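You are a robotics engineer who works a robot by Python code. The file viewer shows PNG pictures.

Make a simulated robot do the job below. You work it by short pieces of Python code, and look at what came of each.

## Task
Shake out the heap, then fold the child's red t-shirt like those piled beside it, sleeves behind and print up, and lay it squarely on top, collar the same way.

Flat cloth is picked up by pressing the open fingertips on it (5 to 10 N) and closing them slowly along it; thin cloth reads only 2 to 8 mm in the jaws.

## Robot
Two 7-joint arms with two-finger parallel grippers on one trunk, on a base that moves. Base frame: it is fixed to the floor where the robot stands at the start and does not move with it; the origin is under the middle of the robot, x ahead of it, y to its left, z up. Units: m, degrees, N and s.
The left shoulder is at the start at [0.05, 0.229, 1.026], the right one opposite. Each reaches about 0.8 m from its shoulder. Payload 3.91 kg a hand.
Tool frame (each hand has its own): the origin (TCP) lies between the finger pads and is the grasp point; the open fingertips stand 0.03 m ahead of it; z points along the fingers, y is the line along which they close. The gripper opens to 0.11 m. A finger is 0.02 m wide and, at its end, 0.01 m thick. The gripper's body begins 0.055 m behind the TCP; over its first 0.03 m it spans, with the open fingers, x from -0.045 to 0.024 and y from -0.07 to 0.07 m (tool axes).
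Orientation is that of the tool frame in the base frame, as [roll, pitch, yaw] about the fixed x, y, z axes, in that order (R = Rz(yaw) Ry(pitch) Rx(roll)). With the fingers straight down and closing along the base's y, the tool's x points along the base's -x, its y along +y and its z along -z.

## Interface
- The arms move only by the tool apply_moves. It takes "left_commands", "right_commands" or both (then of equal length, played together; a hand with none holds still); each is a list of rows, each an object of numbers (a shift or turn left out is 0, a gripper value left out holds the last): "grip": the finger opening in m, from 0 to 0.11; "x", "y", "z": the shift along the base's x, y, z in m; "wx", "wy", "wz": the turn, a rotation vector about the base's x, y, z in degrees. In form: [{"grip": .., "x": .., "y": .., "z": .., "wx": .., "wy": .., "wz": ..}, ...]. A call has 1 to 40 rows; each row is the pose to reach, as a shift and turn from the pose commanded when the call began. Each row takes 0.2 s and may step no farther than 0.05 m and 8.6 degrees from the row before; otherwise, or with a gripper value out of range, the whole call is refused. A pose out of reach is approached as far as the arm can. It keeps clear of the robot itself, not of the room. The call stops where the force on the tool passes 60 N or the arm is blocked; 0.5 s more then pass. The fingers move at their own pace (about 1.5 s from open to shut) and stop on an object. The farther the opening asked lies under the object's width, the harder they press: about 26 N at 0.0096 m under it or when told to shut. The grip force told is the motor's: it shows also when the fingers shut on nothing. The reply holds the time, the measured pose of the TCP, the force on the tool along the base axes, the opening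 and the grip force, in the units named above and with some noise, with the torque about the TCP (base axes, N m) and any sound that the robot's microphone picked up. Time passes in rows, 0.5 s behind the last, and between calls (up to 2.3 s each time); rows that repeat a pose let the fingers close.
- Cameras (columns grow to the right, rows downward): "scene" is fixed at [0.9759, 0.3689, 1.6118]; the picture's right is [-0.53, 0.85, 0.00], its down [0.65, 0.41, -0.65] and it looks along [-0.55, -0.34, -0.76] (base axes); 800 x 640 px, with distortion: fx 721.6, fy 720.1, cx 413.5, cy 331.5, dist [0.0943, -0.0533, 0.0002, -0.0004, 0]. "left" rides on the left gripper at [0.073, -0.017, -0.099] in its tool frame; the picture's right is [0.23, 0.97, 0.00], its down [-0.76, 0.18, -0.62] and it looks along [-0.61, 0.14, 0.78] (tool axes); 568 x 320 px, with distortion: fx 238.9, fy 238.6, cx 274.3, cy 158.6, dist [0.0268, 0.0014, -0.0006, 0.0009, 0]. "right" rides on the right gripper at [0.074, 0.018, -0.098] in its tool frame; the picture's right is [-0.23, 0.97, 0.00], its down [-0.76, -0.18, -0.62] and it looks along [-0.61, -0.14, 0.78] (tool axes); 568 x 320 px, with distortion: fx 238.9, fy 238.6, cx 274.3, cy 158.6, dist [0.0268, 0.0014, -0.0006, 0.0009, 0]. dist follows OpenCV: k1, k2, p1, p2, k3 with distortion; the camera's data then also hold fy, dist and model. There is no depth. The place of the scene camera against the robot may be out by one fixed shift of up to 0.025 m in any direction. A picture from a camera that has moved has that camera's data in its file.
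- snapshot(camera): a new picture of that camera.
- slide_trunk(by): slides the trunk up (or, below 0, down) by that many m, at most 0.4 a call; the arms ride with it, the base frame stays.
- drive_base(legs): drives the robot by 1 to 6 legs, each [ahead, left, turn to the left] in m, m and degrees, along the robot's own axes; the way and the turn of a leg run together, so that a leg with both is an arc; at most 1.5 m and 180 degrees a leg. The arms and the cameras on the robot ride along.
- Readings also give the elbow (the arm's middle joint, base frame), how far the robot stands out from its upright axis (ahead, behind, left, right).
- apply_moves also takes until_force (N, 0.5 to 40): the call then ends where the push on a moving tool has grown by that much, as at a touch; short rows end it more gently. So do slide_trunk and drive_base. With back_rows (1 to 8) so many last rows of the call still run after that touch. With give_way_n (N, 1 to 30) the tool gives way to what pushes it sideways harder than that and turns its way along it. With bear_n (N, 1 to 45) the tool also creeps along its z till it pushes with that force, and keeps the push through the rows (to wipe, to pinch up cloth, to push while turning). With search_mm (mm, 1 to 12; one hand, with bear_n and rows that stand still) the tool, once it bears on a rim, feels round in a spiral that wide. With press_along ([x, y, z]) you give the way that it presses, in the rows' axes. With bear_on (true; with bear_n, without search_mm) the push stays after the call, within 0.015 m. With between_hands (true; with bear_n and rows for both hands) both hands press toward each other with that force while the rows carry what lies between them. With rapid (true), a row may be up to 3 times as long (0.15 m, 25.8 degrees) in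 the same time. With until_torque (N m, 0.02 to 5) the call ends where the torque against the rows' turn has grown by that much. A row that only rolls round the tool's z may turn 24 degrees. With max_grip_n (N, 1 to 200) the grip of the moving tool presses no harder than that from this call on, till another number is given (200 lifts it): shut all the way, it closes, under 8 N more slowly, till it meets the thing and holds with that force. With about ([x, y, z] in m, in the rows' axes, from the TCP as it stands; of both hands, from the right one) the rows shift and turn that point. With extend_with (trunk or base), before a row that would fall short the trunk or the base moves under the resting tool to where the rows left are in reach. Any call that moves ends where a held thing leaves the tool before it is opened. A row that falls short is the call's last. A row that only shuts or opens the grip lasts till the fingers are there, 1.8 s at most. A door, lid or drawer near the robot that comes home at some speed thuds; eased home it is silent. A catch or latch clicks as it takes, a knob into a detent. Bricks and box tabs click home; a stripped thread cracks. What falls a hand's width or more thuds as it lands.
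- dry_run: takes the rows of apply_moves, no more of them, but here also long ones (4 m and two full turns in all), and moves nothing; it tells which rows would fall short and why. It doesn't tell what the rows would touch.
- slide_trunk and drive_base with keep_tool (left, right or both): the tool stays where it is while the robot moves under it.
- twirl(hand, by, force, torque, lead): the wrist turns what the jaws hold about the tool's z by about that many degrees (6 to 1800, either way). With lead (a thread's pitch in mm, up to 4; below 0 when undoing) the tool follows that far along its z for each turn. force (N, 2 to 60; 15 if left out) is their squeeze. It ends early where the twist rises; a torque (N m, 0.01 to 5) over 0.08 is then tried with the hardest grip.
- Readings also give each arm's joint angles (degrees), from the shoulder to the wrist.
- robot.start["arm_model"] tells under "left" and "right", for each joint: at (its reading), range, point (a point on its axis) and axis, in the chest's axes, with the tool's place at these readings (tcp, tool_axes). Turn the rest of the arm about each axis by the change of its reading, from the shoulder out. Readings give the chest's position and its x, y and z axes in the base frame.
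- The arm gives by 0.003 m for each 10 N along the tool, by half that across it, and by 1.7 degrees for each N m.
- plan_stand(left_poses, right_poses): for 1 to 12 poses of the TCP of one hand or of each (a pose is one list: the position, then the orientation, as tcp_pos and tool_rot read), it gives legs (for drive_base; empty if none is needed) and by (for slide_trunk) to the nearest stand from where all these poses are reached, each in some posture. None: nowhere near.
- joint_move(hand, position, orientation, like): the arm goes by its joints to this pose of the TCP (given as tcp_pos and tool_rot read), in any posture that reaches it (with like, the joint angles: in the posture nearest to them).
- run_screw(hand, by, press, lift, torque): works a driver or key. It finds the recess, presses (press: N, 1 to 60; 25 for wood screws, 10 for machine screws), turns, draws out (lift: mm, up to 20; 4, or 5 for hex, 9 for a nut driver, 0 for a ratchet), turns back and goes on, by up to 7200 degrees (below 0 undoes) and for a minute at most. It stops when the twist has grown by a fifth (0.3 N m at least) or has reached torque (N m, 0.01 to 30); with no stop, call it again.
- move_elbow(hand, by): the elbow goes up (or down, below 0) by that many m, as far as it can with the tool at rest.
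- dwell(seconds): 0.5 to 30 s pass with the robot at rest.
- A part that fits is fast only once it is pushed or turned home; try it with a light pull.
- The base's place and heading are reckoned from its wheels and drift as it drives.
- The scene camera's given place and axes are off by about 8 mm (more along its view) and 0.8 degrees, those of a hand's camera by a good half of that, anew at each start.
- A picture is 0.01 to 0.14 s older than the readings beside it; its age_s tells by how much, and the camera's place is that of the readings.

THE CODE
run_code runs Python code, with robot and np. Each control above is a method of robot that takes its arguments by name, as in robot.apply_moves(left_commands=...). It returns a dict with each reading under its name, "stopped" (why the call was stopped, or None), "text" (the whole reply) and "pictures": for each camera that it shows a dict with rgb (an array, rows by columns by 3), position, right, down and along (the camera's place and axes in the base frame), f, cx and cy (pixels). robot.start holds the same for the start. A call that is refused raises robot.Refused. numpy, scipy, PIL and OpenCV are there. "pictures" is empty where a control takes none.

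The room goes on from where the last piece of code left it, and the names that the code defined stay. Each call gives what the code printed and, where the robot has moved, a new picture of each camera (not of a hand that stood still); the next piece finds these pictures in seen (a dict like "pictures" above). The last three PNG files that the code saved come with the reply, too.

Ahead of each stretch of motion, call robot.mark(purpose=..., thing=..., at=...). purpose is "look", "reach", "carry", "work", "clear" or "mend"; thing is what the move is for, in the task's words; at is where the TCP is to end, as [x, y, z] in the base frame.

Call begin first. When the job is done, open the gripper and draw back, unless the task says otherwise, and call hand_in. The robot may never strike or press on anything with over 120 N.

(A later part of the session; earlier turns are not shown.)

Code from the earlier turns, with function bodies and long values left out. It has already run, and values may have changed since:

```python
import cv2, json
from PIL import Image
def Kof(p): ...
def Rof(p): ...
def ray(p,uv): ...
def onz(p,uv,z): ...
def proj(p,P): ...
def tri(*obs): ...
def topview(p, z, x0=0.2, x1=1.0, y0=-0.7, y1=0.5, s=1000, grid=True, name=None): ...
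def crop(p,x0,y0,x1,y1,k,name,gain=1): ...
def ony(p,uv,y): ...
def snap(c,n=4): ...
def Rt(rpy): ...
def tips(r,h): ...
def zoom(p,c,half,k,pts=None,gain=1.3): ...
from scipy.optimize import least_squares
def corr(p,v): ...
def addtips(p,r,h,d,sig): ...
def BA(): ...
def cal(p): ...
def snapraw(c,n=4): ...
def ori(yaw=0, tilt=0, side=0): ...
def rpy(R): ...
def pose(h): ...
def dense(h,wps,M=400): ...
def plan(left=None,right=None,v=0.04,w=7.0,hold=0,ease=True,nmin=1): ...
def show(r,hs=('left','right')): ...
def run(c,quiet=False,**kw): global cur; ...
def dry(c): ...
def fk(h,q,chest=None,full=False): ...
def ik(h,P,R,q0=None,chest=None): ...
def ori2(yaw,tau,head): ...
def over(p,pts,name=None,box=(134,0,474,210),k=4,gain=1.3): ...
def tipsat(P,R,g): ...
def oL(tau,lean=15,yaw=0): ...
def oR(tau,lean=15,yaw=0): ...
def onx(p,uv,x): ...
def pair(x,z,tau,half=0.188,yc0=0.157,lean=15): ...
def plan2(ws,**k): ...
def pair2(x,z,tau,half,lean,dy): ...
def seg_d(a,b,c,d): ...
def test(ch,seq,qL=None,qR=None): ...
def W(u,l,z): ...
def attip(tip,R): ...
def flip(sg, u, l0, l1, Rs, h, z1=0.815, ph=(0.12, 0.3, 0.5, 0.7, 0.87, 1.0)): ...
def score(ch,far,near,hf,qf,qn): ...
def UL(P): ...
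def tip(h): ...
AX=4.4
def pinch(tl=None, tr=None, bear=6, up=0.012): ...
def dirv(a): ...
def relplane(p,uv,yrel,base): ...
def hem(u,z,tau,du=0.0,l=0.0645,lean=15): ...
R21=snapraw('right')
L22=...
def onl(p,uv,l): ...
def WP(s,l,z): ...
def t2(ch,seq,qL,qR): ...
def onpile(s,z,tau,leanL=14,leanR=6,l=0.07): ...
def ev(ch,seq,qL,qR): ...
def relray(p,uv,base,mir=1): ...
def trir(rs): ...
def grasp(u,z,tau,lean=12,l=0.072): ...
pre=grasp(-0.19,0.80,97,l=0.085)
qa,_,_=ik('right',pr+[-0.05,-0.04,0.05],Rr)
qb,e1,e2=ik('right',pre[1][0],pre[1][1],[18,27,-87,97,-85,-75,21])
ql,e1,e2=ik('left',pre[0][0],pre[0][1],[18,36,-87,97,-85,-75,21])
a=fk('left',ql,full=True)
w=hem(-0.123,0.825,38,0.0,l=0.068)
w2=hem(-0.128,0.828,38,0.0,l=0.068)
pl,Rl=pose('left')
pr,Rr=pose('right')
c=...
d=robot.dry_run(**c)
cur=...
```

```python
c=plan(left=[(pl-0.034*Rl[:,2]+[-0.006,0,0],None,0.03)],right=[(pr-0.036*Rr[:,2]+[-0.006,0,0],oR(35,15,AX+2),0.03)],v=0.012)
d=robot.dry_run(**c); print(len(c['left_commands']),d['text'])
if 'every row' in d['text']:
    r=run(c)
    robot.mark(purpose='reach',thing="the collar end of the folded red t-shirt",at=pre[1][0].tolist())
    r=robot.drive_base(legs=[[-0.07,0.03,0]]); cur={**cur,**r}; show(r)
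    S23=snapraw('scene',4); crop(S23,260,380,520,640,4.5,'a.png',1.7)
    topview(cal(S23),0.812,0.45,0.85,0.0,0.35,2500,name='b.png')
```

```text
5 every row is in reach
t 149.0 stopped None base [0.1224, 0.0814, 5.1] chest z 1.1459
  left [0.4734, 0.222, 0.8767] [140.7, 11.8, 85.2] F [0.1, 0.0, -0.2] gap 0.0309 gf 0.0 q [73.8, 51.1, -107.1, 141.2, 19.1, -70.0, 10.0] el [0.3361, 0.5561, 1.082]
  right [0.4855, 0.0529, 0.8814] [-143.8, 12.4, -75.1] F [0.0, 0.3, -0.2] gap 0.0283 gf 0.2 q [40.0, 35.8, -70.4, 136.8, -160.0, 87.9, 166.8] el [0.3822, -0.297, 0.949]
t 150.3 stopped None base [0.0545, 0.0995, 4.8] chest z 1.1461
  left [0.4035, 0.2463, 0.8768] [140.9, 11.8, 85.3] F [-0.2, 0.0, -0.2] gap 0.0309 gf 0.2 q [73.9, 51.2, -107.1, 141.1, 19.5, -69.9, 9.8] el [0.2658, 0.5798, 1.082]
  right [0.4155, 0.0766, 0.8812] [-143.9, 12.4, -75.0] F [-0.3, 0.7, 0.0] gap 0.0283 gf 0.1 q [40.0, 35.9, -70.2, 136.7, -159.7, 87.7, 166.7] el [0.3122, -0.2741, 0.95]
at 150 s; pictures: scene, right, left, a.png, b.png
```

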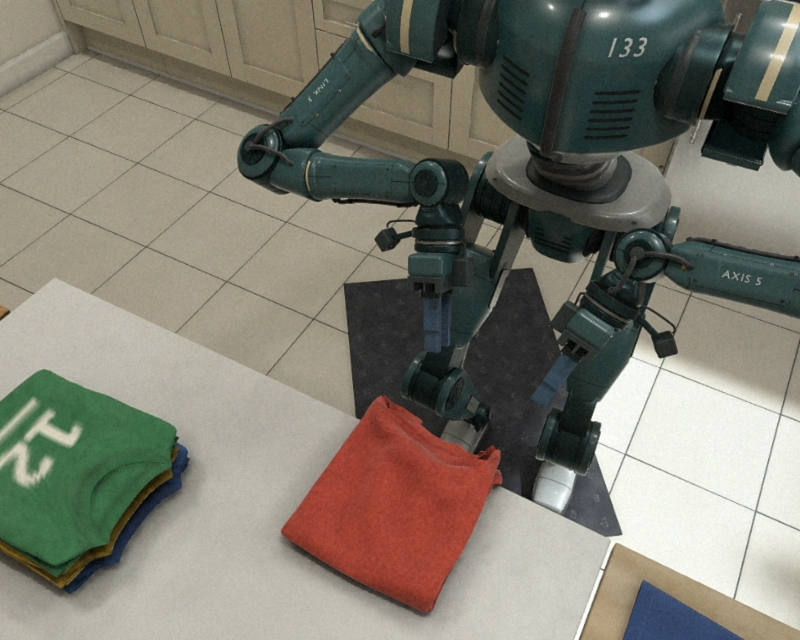

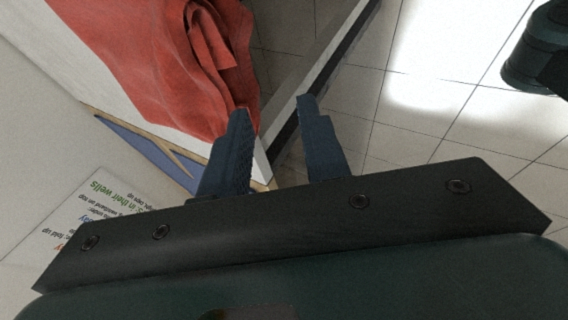

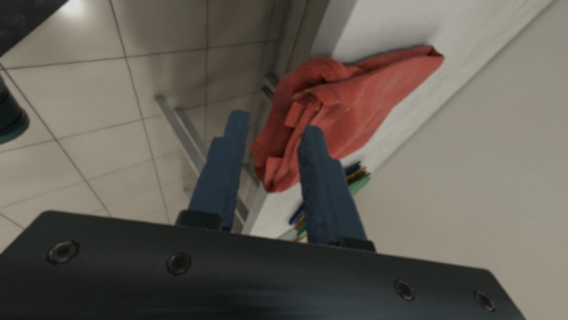

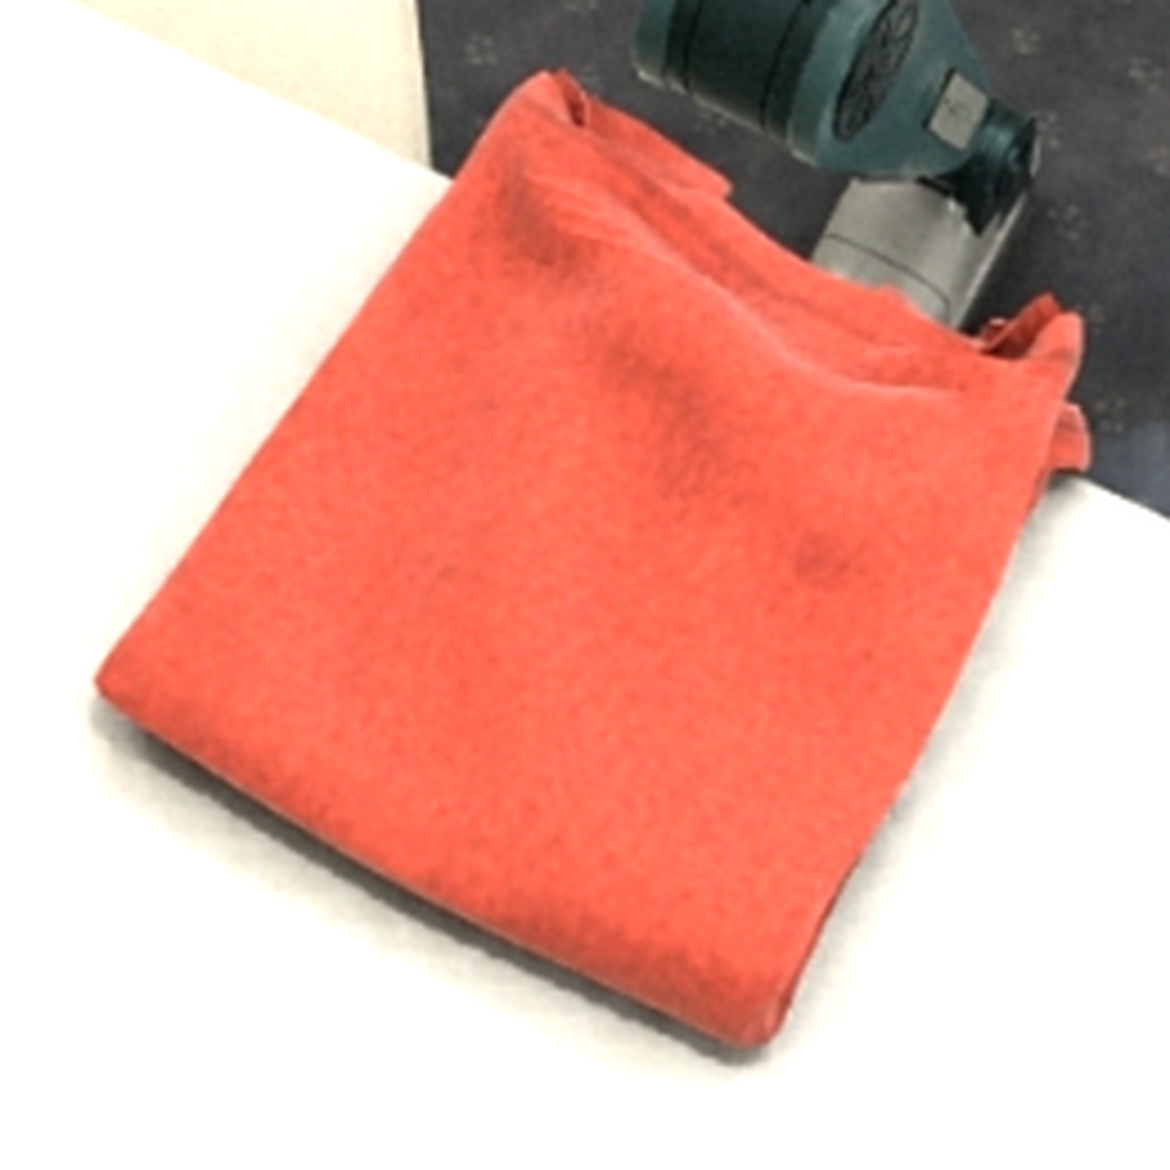

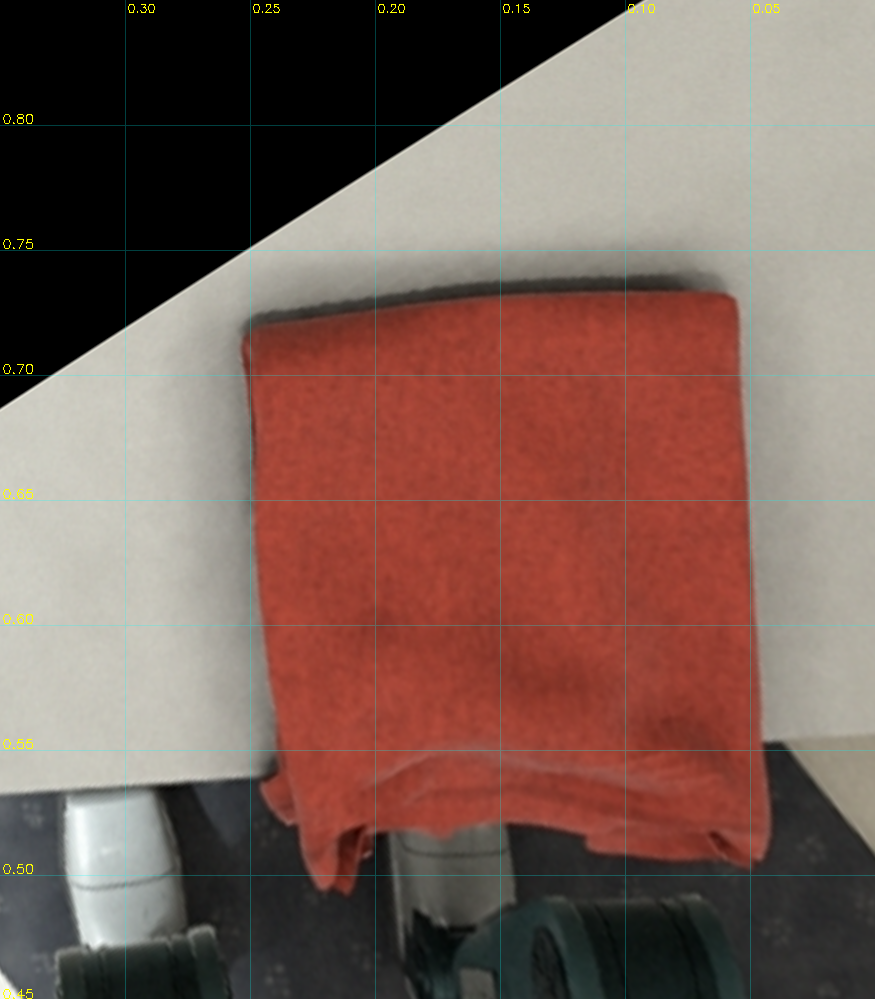

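```python
pre=grasp(-0.20,0.80,100,l=0.075)
c=plan(left=[([0.43,0.38,0.81],oL(90,12,AX),0.11)],right=[([0.43,0.03,0.88],oR(35,15,AX+2),0.11)],v=0.03)
d=robot.dry_run(**c); print(len(c['left_commands']),d['text'])
qb,e1,e2=ik('right',pre[1][0],pre[1][1],[18,27,-87,97,-85,-75,21]); print(qb,e1,e2)
if 'every row' in d['text']:
    r=run(c)
    try:
        r=robot.joint_move(hand='right',position=pre[1][0].tolist(),orientation=rpy(pre[1][1]),like=qb.tolist()); cur={**cur,**r}; show(r)
    except robot.Refused as e: print('refused',e)
```

```text
9 every row is in reach
[ 18.   33.9 -88.2 100.3 -87.  -74.4  24. ] 0.0 0.0
t 152.6 stopped None base [0.0541, 0.0997, 4.8] chest z 1.1467
  left [0.4296, 0.3799, 0.8098] [90.0, 0.2, 82.6] F [0.0, -0.4, -0.1] gap 0.11 gf 0.0 q [46.5, 60.7, -115.9, 111.2, -73.1, -74.2, 44.9] el [0.1791, 0.6049, 1.0248]
  right [0.43, 0.03, 0.8798] [-144.0, 12.4, -75.0] F [0.0, 0.0, -0.4] gap 0.1096 gf 0.1 q [38.1, 46.9, -65.9, 138.5, -155.1, 79.5, 163.2] el [0.287, -0.3228, 0.975]
refused it found no way there; nothing moved
at 153 s; pictures: scene, right, left
```

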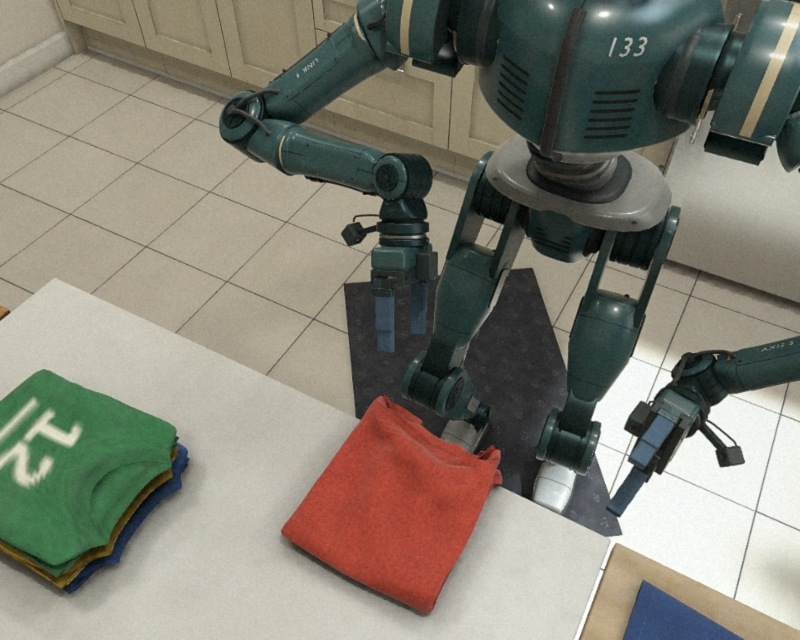

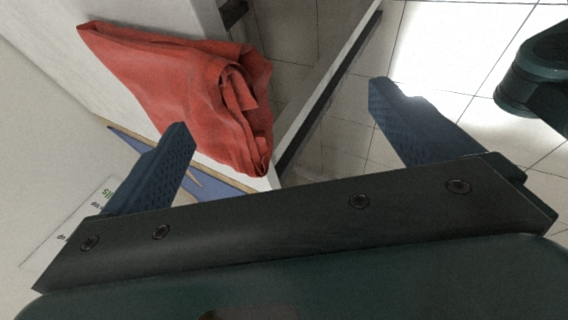

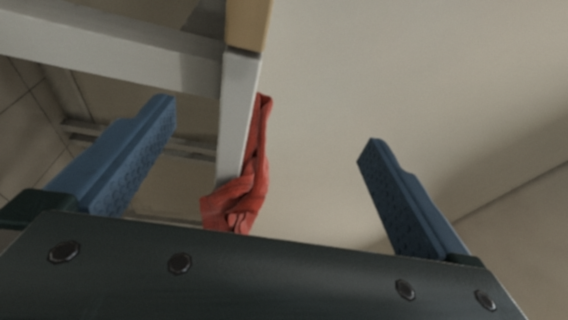

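```python
qa=np.array(cur['right_joint angles']); pa,Ra=pose('right'); pb=pre[1][0]
def flip_path(qb,pb,bulge,n=24):
    ws=[];qs=[]
    for s in np.linspace(0,1,n+1)[1:]:
        q0=qa+(qb-qa)*s; P=pa+(pb-pa)*s+np.array(bulge)*np.sin(np.pi*s)
        def f(x): return np.r_[(fk('right',np.r_[x,q0[4:]])[0]-P)*1000,(x-q0[:4])*0.05]
        x=least_squares(f,q0[:4]).x; q=np.r_[x,q0[4:]]; p,Q,pts=fk('right',q,full=True); ws.append((P,Q,0.11)); qs.append((q,pts,p+0.03*Q[:,2],Q))
    return ws,qs
ws,qs=flip_path(qb,pb,[-0.01,0.03,0.02])
for q,pts,t_,Q in qs[1::2]: print(q.round(),t_.round(2),Q[:,2].round(2),Q[:,0].round(2),'wr',pts[5].round(2),'el',pts[3].round(2))
ws[-1]=(pre[1][0],pre[1][1],0.11)
c=plan(right=ws,v=0.03,w=6); dry(c)
```

```text
[  38.   51.  -66.  137. -149.   67.  152.] [0.44 0.05 0.86] [ 0.46  0.46 -0.76] [ 0.45 -0.86 -0.24] wr [ 0.34 -0.05  1.02] el [ 0.28 -0.34  0.99]
[  37.   54.  -66.  135. -144.   54.  140.] [0.44 0.07 0.85] [ 0.39  0.58 -0.71] [ 0.61 -0.74 -0.27] wr [ 0.35 -0.06  1.01] el [ 0.27 -0.35  1.  ]
[  36.   56.  -67.  132. -138.   41.  128.] [0.43 0.08 0.85] [ 0.34  0.7  -0.63] [ 0.72 -0.62 -0.3 ] wr [ 0.36 -0.08  0.99] el [ 0.26 -0.36  1.  ]
[  34.   58.  -68.  129. -132.   28.  117.] [0.43 0.09 0.85] [ 0.3   0.79 -0.53] [ 0.8  -0.52 -0.32] wr [ 0.36 -0.09  0.97] el [ 0.25 -0.36  1.  ]
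[  32.   58.  -70.  125. -127.   15.  105.] [0.43 0.09 0.85] [ 0.3   0.86 -0.41] [ 0.84 -0.44 -0.31] wr [ 0.36 -0.1   0.94] el [ 0.25 -0.37  1.  ]
[  30.   58.  -73.  122. -121.    3.   94.] [0.43 0.1  0.85] [ 0.33  0.9  -0.27] [ 0.87 -0.41 -0.29] wr [ 0.36 -0.1   0.91] el [ 0.24 -0.37  0.99]
[  27.   56.  -75.  118. -115.  -10.   82.] [0.43 0.1  0.85] [ 0.41  0.9  -0.14] [ 0.87 -0.43 -0.26] wr [ 0.34 -0.1   0.88] el [ 0.23 -0.36  0.98]
[  24.   53.  -78.  114. -110.  -23.   70.] [0.44 0.1  0.84] [ 0.51  0.86 -0.02] [ 0.84 -0.5  -0.22] wr [ 0.32 -0.09  0.84] el [ 0.23 -0.35  0.96]
[  21.   50.  -81.  111. -104.  -36.   59.] [0.44 0.09 0.83] [0.63 0.77 0.07] [ 0.77 -0.61 -0.17] wr [ 0.3  -0.08  0.82] el [ 0.22 -0.34  0.95]
[ 19.  45. -84. 108. -98. -49.  47.] [0.45 0.08 0.82] [0.76 0.64 0.13] [ 0.65 -0.75 -0.12] wr [ 0.28 -0.06  0.79] el [ 0.22 -0.32  0.93]
[ 18.  40. -86. 104. -93. -62.  36.] [0.45 0.07 0.81] [0.87 0.47 0.16] [ 0.49 -0.87 -0.06] wr [ 0.26 -0.03  0.78] el [ 0.22 -0.3   0.91]
[ 18.  34. -88. 100. -87. -74.  24.] [0.46 0.06 0.8 ] [0.94 0.28 0.17] [ 0.28 -0.96  0.04] wr [ 0.25 -0.    0.76] el [ 0.22 -0.27  0.89]
[23] right hand would fall short: row 23 (row 23: the arm would meet the robot's body; short by 0.003 m and 3.0 degrees; another posture of the arm reaches the last pose; with extend_with the robot looks for a place from which the rows are in reach)
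at 153 s; pictures: scene
```

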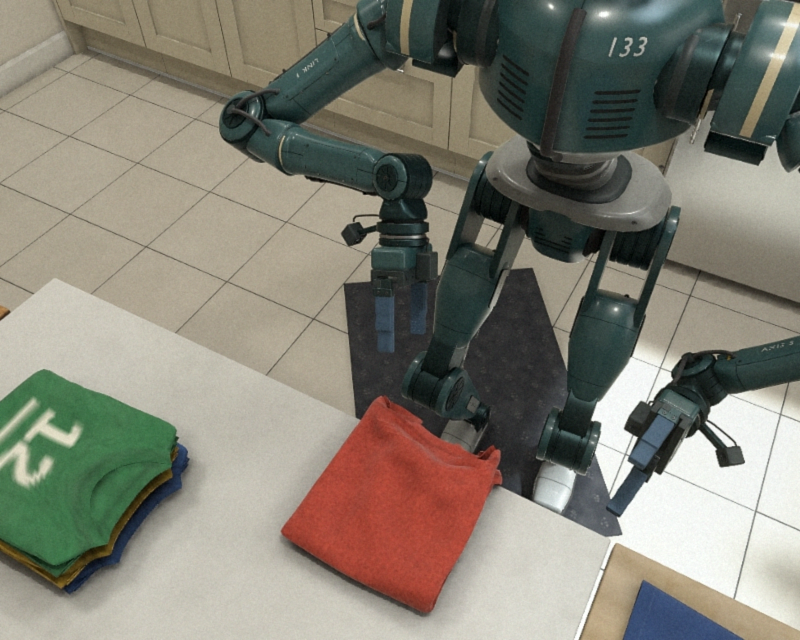

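```python
L24=snapraw('left');R24=snapraw('right')
ptsL=[W(u,0.07,z) for u in(-0.16,-0.14,-0.12,-0.10) for z in(0.74,0.76,0.78,0.80,0.82,0.84)]
over(L24,ptsL,'a.png',box=(170,140,300,245),k=9,gain=1.9)
ptsR=[W(u,-0.07,z) for u in(-0.16,-0.14,-0.12,-0.10) for z in(0.76,0.80,0.84)]
over(R24,ptsR,'b.png',box=(160,15,310,190),k=6,gain=1.6)
print(proj(cal(L24),[W(-0.16,0.07,0.74),W(-0.16,0.07,0.84),W(-0.10,0.07,0.74)]).round())
print('table edge top/bottom',UL(onl(L24,(244,175),0.11)),UL(onl(L24,(216,187),0.11)))
```

```text
[[177. 213.]
 [264. 226.]
 [192. 171.]]
table edge top/bottom [-0.1204  0.11    0.8043] [-0.1423  0.11    0.7769]
at 153 s; pictures: a.png, b.png
```

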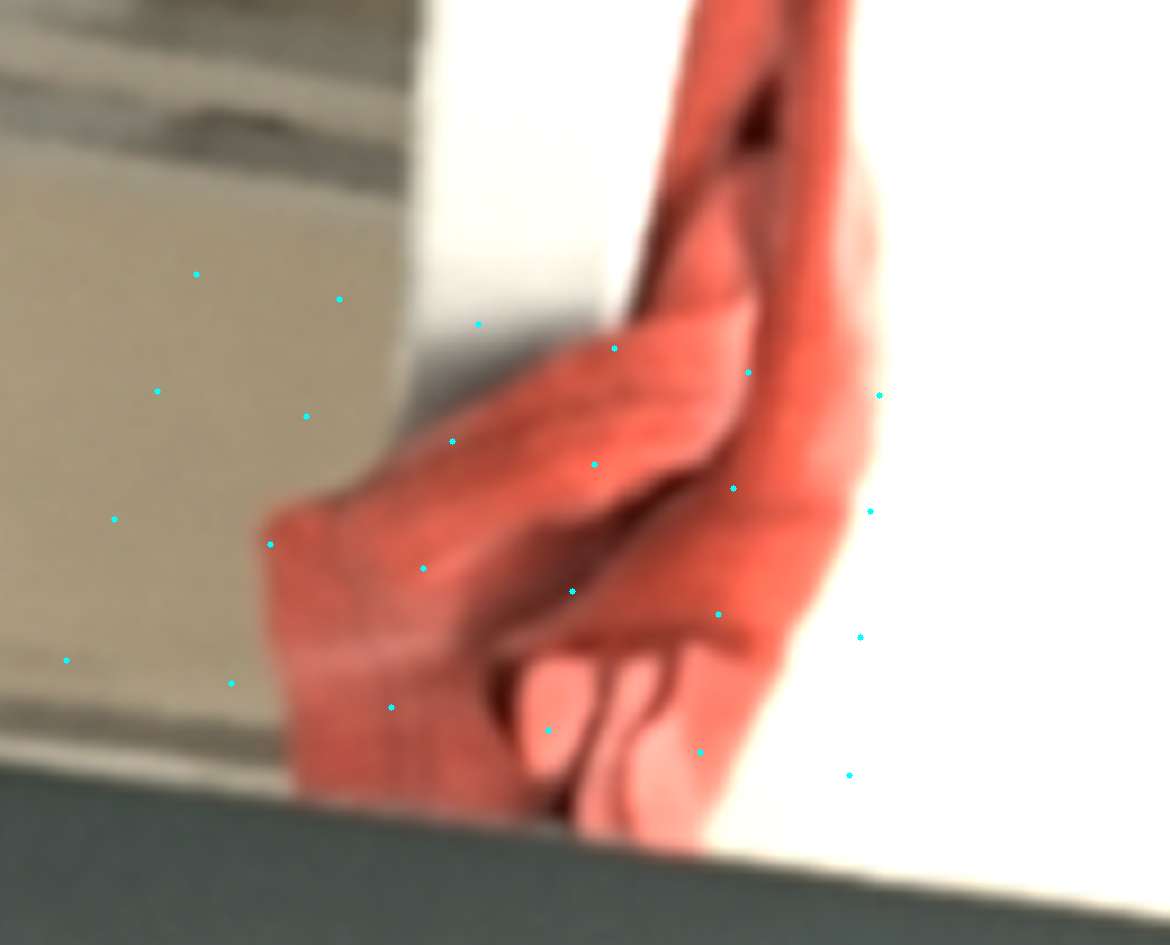

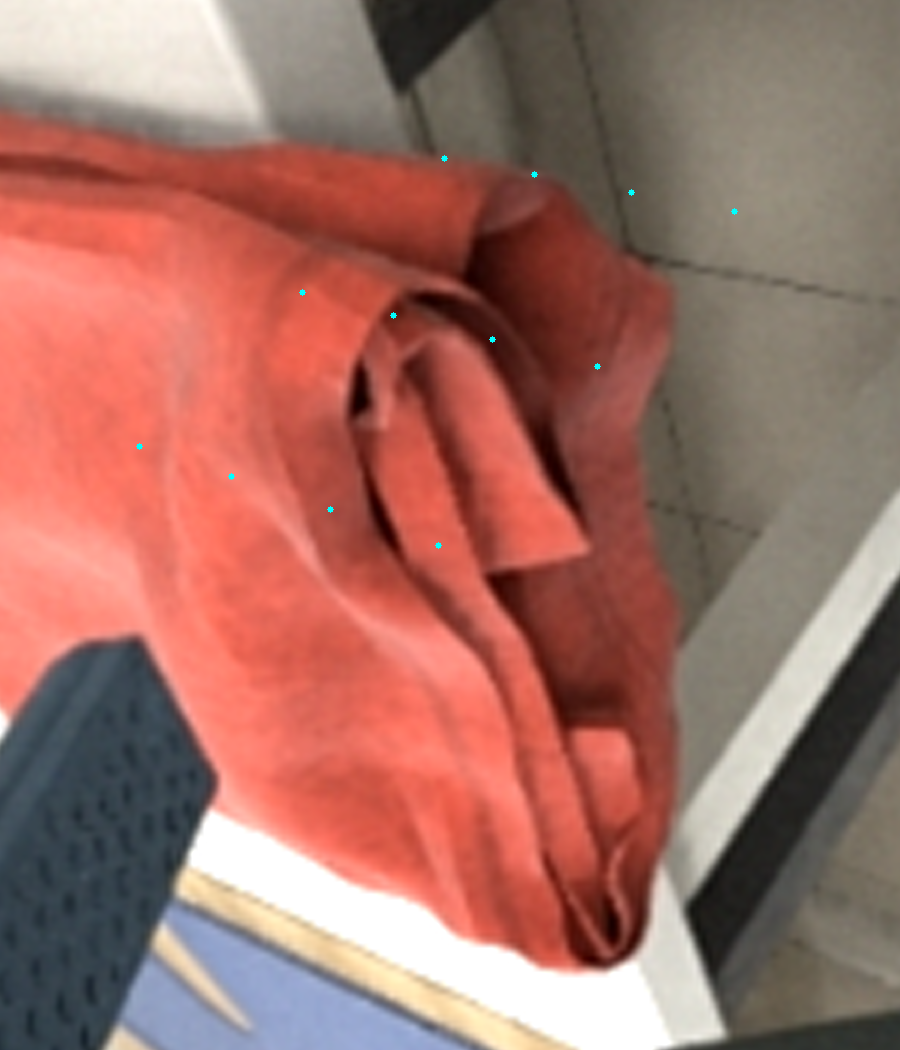

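```python
def low(u,z,tau,g,lean=14,l=0.074,du=(0,0),dz=(0,0.003)):
    out=[]
    for R,sg,a,b in((oL(tau,lean,AX),1,du[0],dz[0]),(oR(tau,lean,AX),-1,du[1],dz[1])):
        up=R[:,1]*np.sign(R[2,1]); out.append((attip(W(u+a,sg*l,z+b),R)+up*(g/2+0.001),R,g))
    return out
pre=low(-0.172,0.742,94,0.11,l=0.082)
qb,e1,e2=ik('right',pre[1][0],pre[1][1],qb)
ws,qs=flip_path(qb,pre[1][0],[-0.03,0.03,0.02]); ws[-1]=pre[1]
print(np.array([UL(q[2]) for q in qs])[::3])
c=plan(right=ws,v=0.03,w=7)
d=robot.dry_run(**c); print(len(c['right_commands']),d['text'])
if 'every row' in d['text']:
    robot.mark(purpose='reach',thing="the collar end of the folded red t-shirt",at=pre[1][0].tolist())
    r=run(c)
    if r['right_joint angles'][5]<0:
        c=plan(left=[(pre[0][0]+[-0.012,0.05,0],None,0.11),pre[0]],v=0.035)
        d=robot.dry_run(**c); print(len(c['left_commands']),d['text'])
        if 'every row' in d['text']: r=run(c)
```

```text
[[-0.2177 -0.0883  0.8556]
 [-0.2276 -0.0686  0.8546]
 [-0.2347 -0.0524  0.8538]
 [-0.2366 -0.0415  0.8522]
 [-0.2319 -0.0375  0.8482]
 [-0.2208 -0.0413  0.8406]
 [-0.205  -0.0524  0.8287]
 [-0.1873 -0.069   0.8128]]
19 every row is in reach
t 157.3 stopped None base [0.0541, 0.0997, 4.8] chest z 1.1459
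  right [0.4547, 0.0463, 0.7981] [-86.4, -1.4, -71.8] F [-0.4, -0.4, 0.0] gap 0.1096 gf 0.1 q [-13.0, 22.6, -41.7, 104.6, -104.8, -33.9, 22.9] el [0.0831, -0.2328, 0.8592]
6 every row is in reach
t 158.9 stopped None base [0.0541, 0.0997, 4.8] chest z 1.1461
  left [0.4404, 0.2241, 0.7958] [86.0, -1.0, 80.1] F [0.1, -0.1, -0.1] gap 0.11 gf 0.0 q [41.6, 35.0, -112.5, 103.8, -67.8, -82.9, 29.0] el [0.2422, 0.5111, 0.943]
at 159 s; pictures: scene, right, left
```

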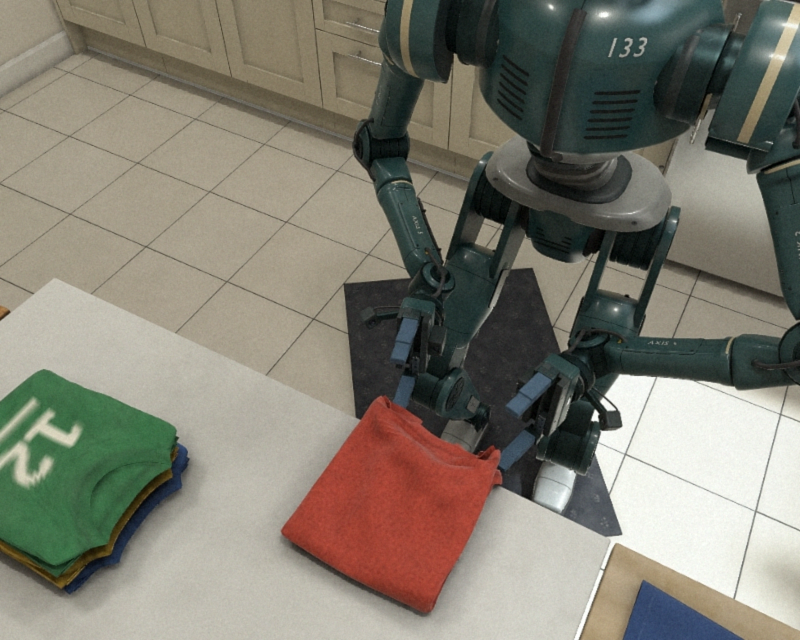

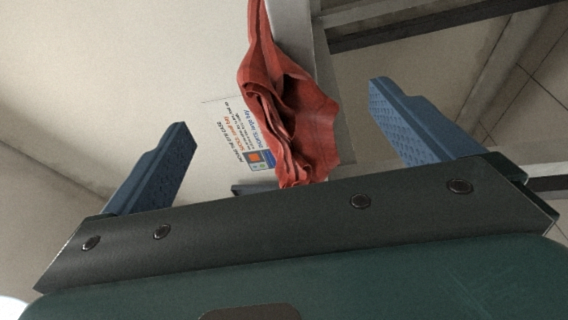

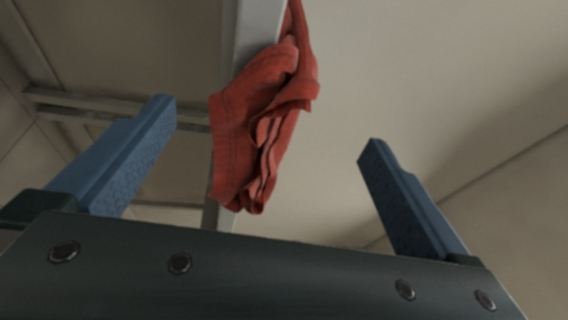

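```python
L25=snapraw('left',6);R25=snapraw('right',6);S25=snapraw('scene',4)
def grid_over(p,box,k,name,gain):
    x0,y0,x1,y1=box; im=over(p,[],None,box,k,gain)
    for u in range((x0//10+1)*10,x1,10):
        cv2.line(im,((u-x0)*k,0),((u-x0)*k,8),(255,255,0),1); cv2.putText(im,str(u),((u-x0)*k-12,22),0,0.4,(255,255,0),1)
    for v in range((y0//10+1)*10,y1,10):
        cv2.line(im,(0,(v-y0)*k),(8,(v-y0)*k),(255,255,0),1); cv2.putText(im,str(v),(10,(v-y0)*k+4),0,0.4,(255,255,0),1)
    return im
Image.fromarray(np.hstack([grid_over(L25,(190,0,335,225),5,None,2.2),grid_over(R25,(220,0,365,225),5,None,2.0)])).save('a.png')
```

```text
at 159 s; pictures: a.png
```

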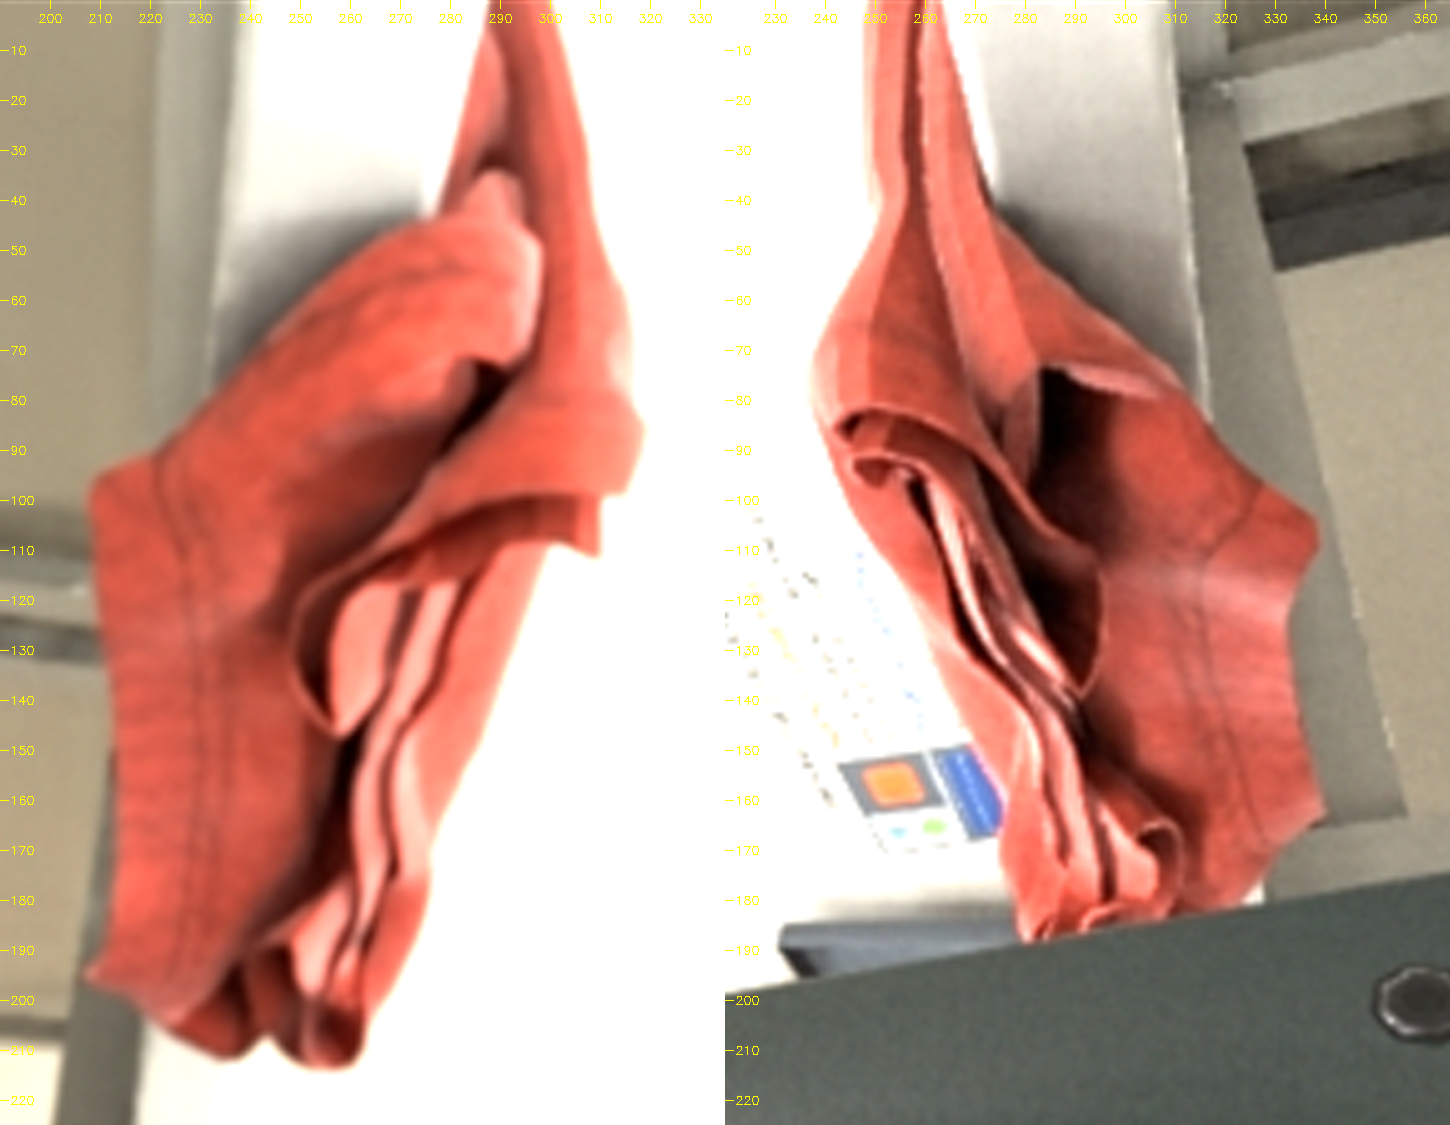

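```python
for n,a,b in [('neckR',(207,194.5),(338.5,107)),('neckL',(208,97),(339.5,162)),('cornerR',(236,211),(282,76)),('hemR inner corner',(255.5,198),(290,139)),('hemL inner',(257.5,147),(299,167))]:
    X,e=tri((cal(L25),a),(cal(R25),b)); print(n,UL(X),e)
for a,b in [((208,97),(199,198)),((297,52),(253.5,174)),((288,34),(251,160))]:
    X,e=tri((cal(L25),a),(cal(L24),b)); print('L25/L24',UL(X),e)
print(proj(cal(L25),[W(-0.13,0.097,0.765),W(-0.125,0.097,0.78),W(-0.118,0.097,0.80),W(-0.128,0.072,0.777),W(-0.147,0.097,0.80)]).round())
def face(p,uv,z):
    return UL(onz(cal(p),uv,z))
print('silhouette',[UL(onl(L25,uv,l)) for uv,l in(((222,90),0.06),((240,70),0.08),((258,52),0.09),((272,44),0.097))])
crop(L25,195,25,320,135,10,'a.png',2.4); crop(L22,175,40,290,130,11,'b.png',1.9); crop(R21,350,80,430,140,14,'c.png',1.5)
```

```text
neckR [-0.152  -0.0588  0.758 ] [0.0005, 0.0005]
neckL [-0.1224  0.051   0.752 ] [0.0011, 0.0011]
cornerR [-0.1534 -0.092   0.7931] [0.0006, 0.0006]
hemR inner corner [-0.1599 -0.0381  0.8019] [0.0066, 0.0066]
hemL inner [-0.1432  0.0237  0.7967] [0.0018, 0.0018]
L25/L24 [-0.1309  0.0585  0.7554] [0.0012, 0.0012]
L25/L24 [-0.1041  0.0931  0.8157] [0.0011, 0.0011]
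L25/L24 [-0.0841  0.0948  0.8096] [0.0016, 0.0016]
[[227.  52.]
 [251.  53.]
 [280.  54.]
 [241.  86.]
 [281.  79.]]
silhouette [array([-0.1217,  0.06  ,  0.7633]), array([-0.121 ,  0.08  ,  0.7747]), array([-0.1099,  0.09  ,  0.7857]), array([-0.108 ,  0.097 ,  0.7944])]
at 159 s; pictures: a.png, b.png, c.png
```

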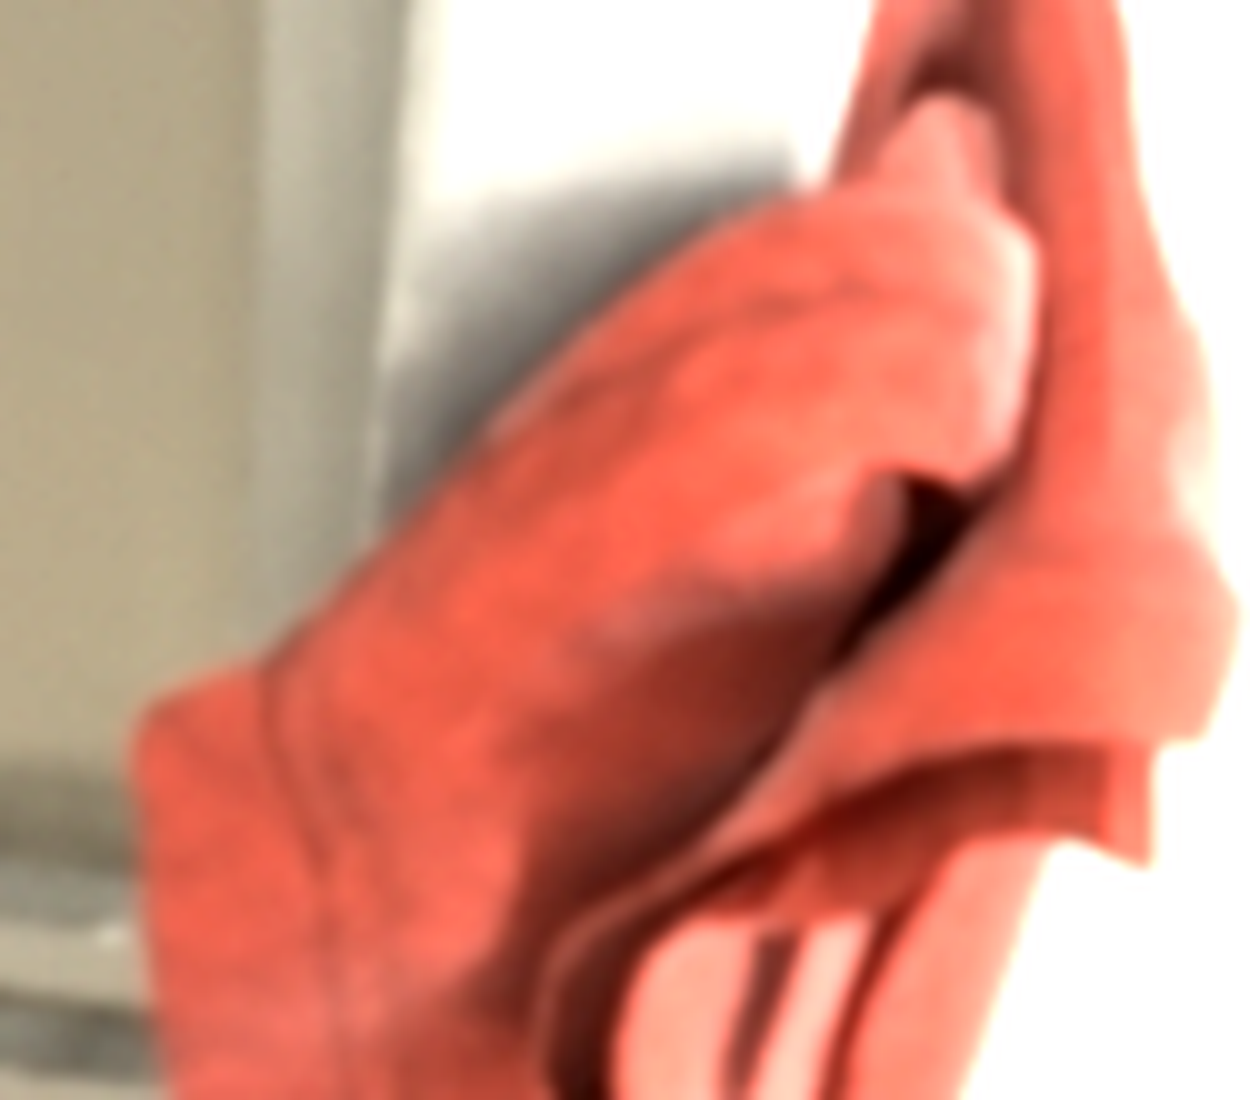

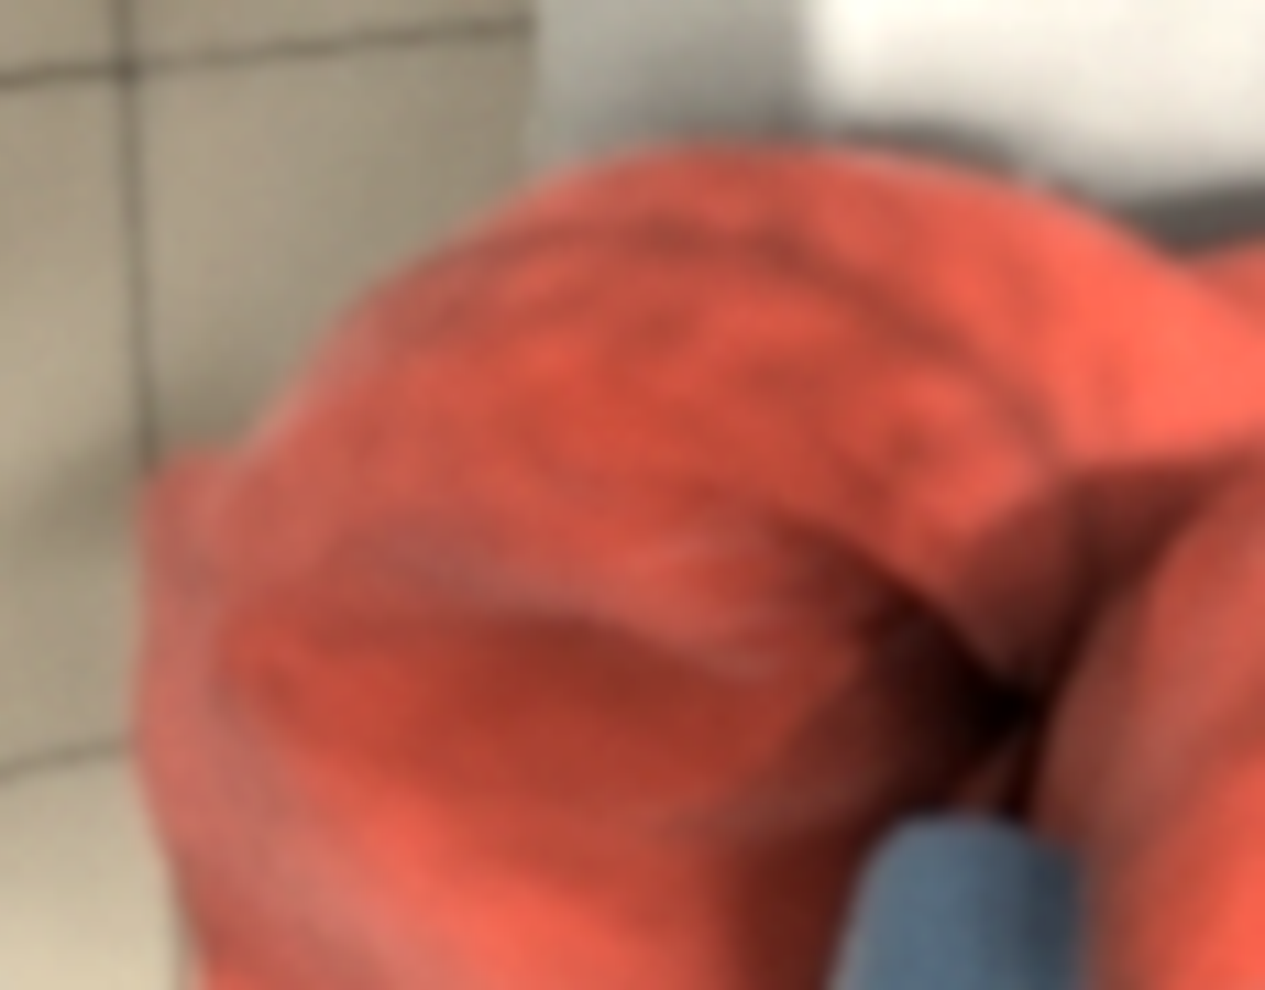

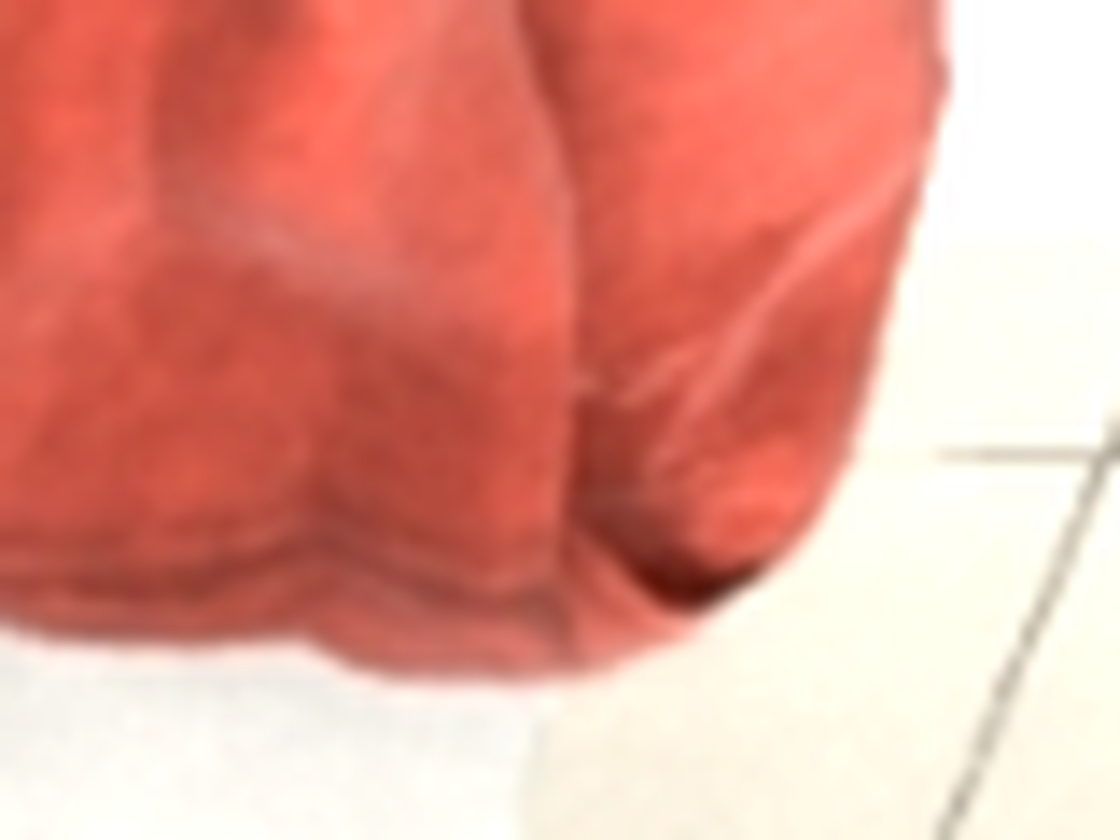

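```python
seq=[low(-0.135,0.738,98,0.11,l=0.07),low(-0.112,0.742,100,0.11,l=0.07),low(-0.118,0.756,100,0.11,l=0.07),low(-0.130,0.770,100,0.10,l=0.07),low(-0.139,0.792,98,0.088,l=0.07),low(-0.137,0.815,94,0.072,l=0.07)]
c=plan2(seq,v=0.009,w=4)
d=robot.dry_run(**c); print(len(c['left_commands']),d['text'])
if 'every row' in d['text']:
    robot.mark(purpose='reach',thing="the collar end of the folded red t-shirt",at=seq[-1][1][0].tolist())
    r=run(c,until_force=6)
    L26=snapraw('left',5);R26=snapraw('right',5);S26=snapraw('scene',4)
    Image.fromarray(np.hstack([grid_over(L26,(170,0,350,235),4,None,2.2),grid_over(R26,(200,0,380,235),4,None,2.0)])).save('a.png')
    crop(S26,340,350,560,520,5,'b.png',1.6)
```

```text
15 every row is in reach
t 164.3 stopped None base [0.0541, 0.0997, 4.8] chest z 1.1467
  left [0.4784, 0.2157, 0.8496] [86.0, -1.0, 80.5] F [0.0, -0.3, -0.2] gap 0.072 gf 0.0 q [47.3, 36.2, -107.8, 110.2, -60.4, -79.0, 22.6] el [0.2589, 0.5171, 0.9651]
  right [0.4898, 0.0607, 0.8532] [-86.0, -1.0, -71.8] F [-0.1, -0.1, -0.3] gap 0.0717 gf 0.1 q [-13.0, 14.0, -32.7, 111.0, -90.1, -21.7, 2.3] el [0.0781, -0.191, 0.8469]
at 164 s; pictures: scene, right, left, a.png, b.png
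```

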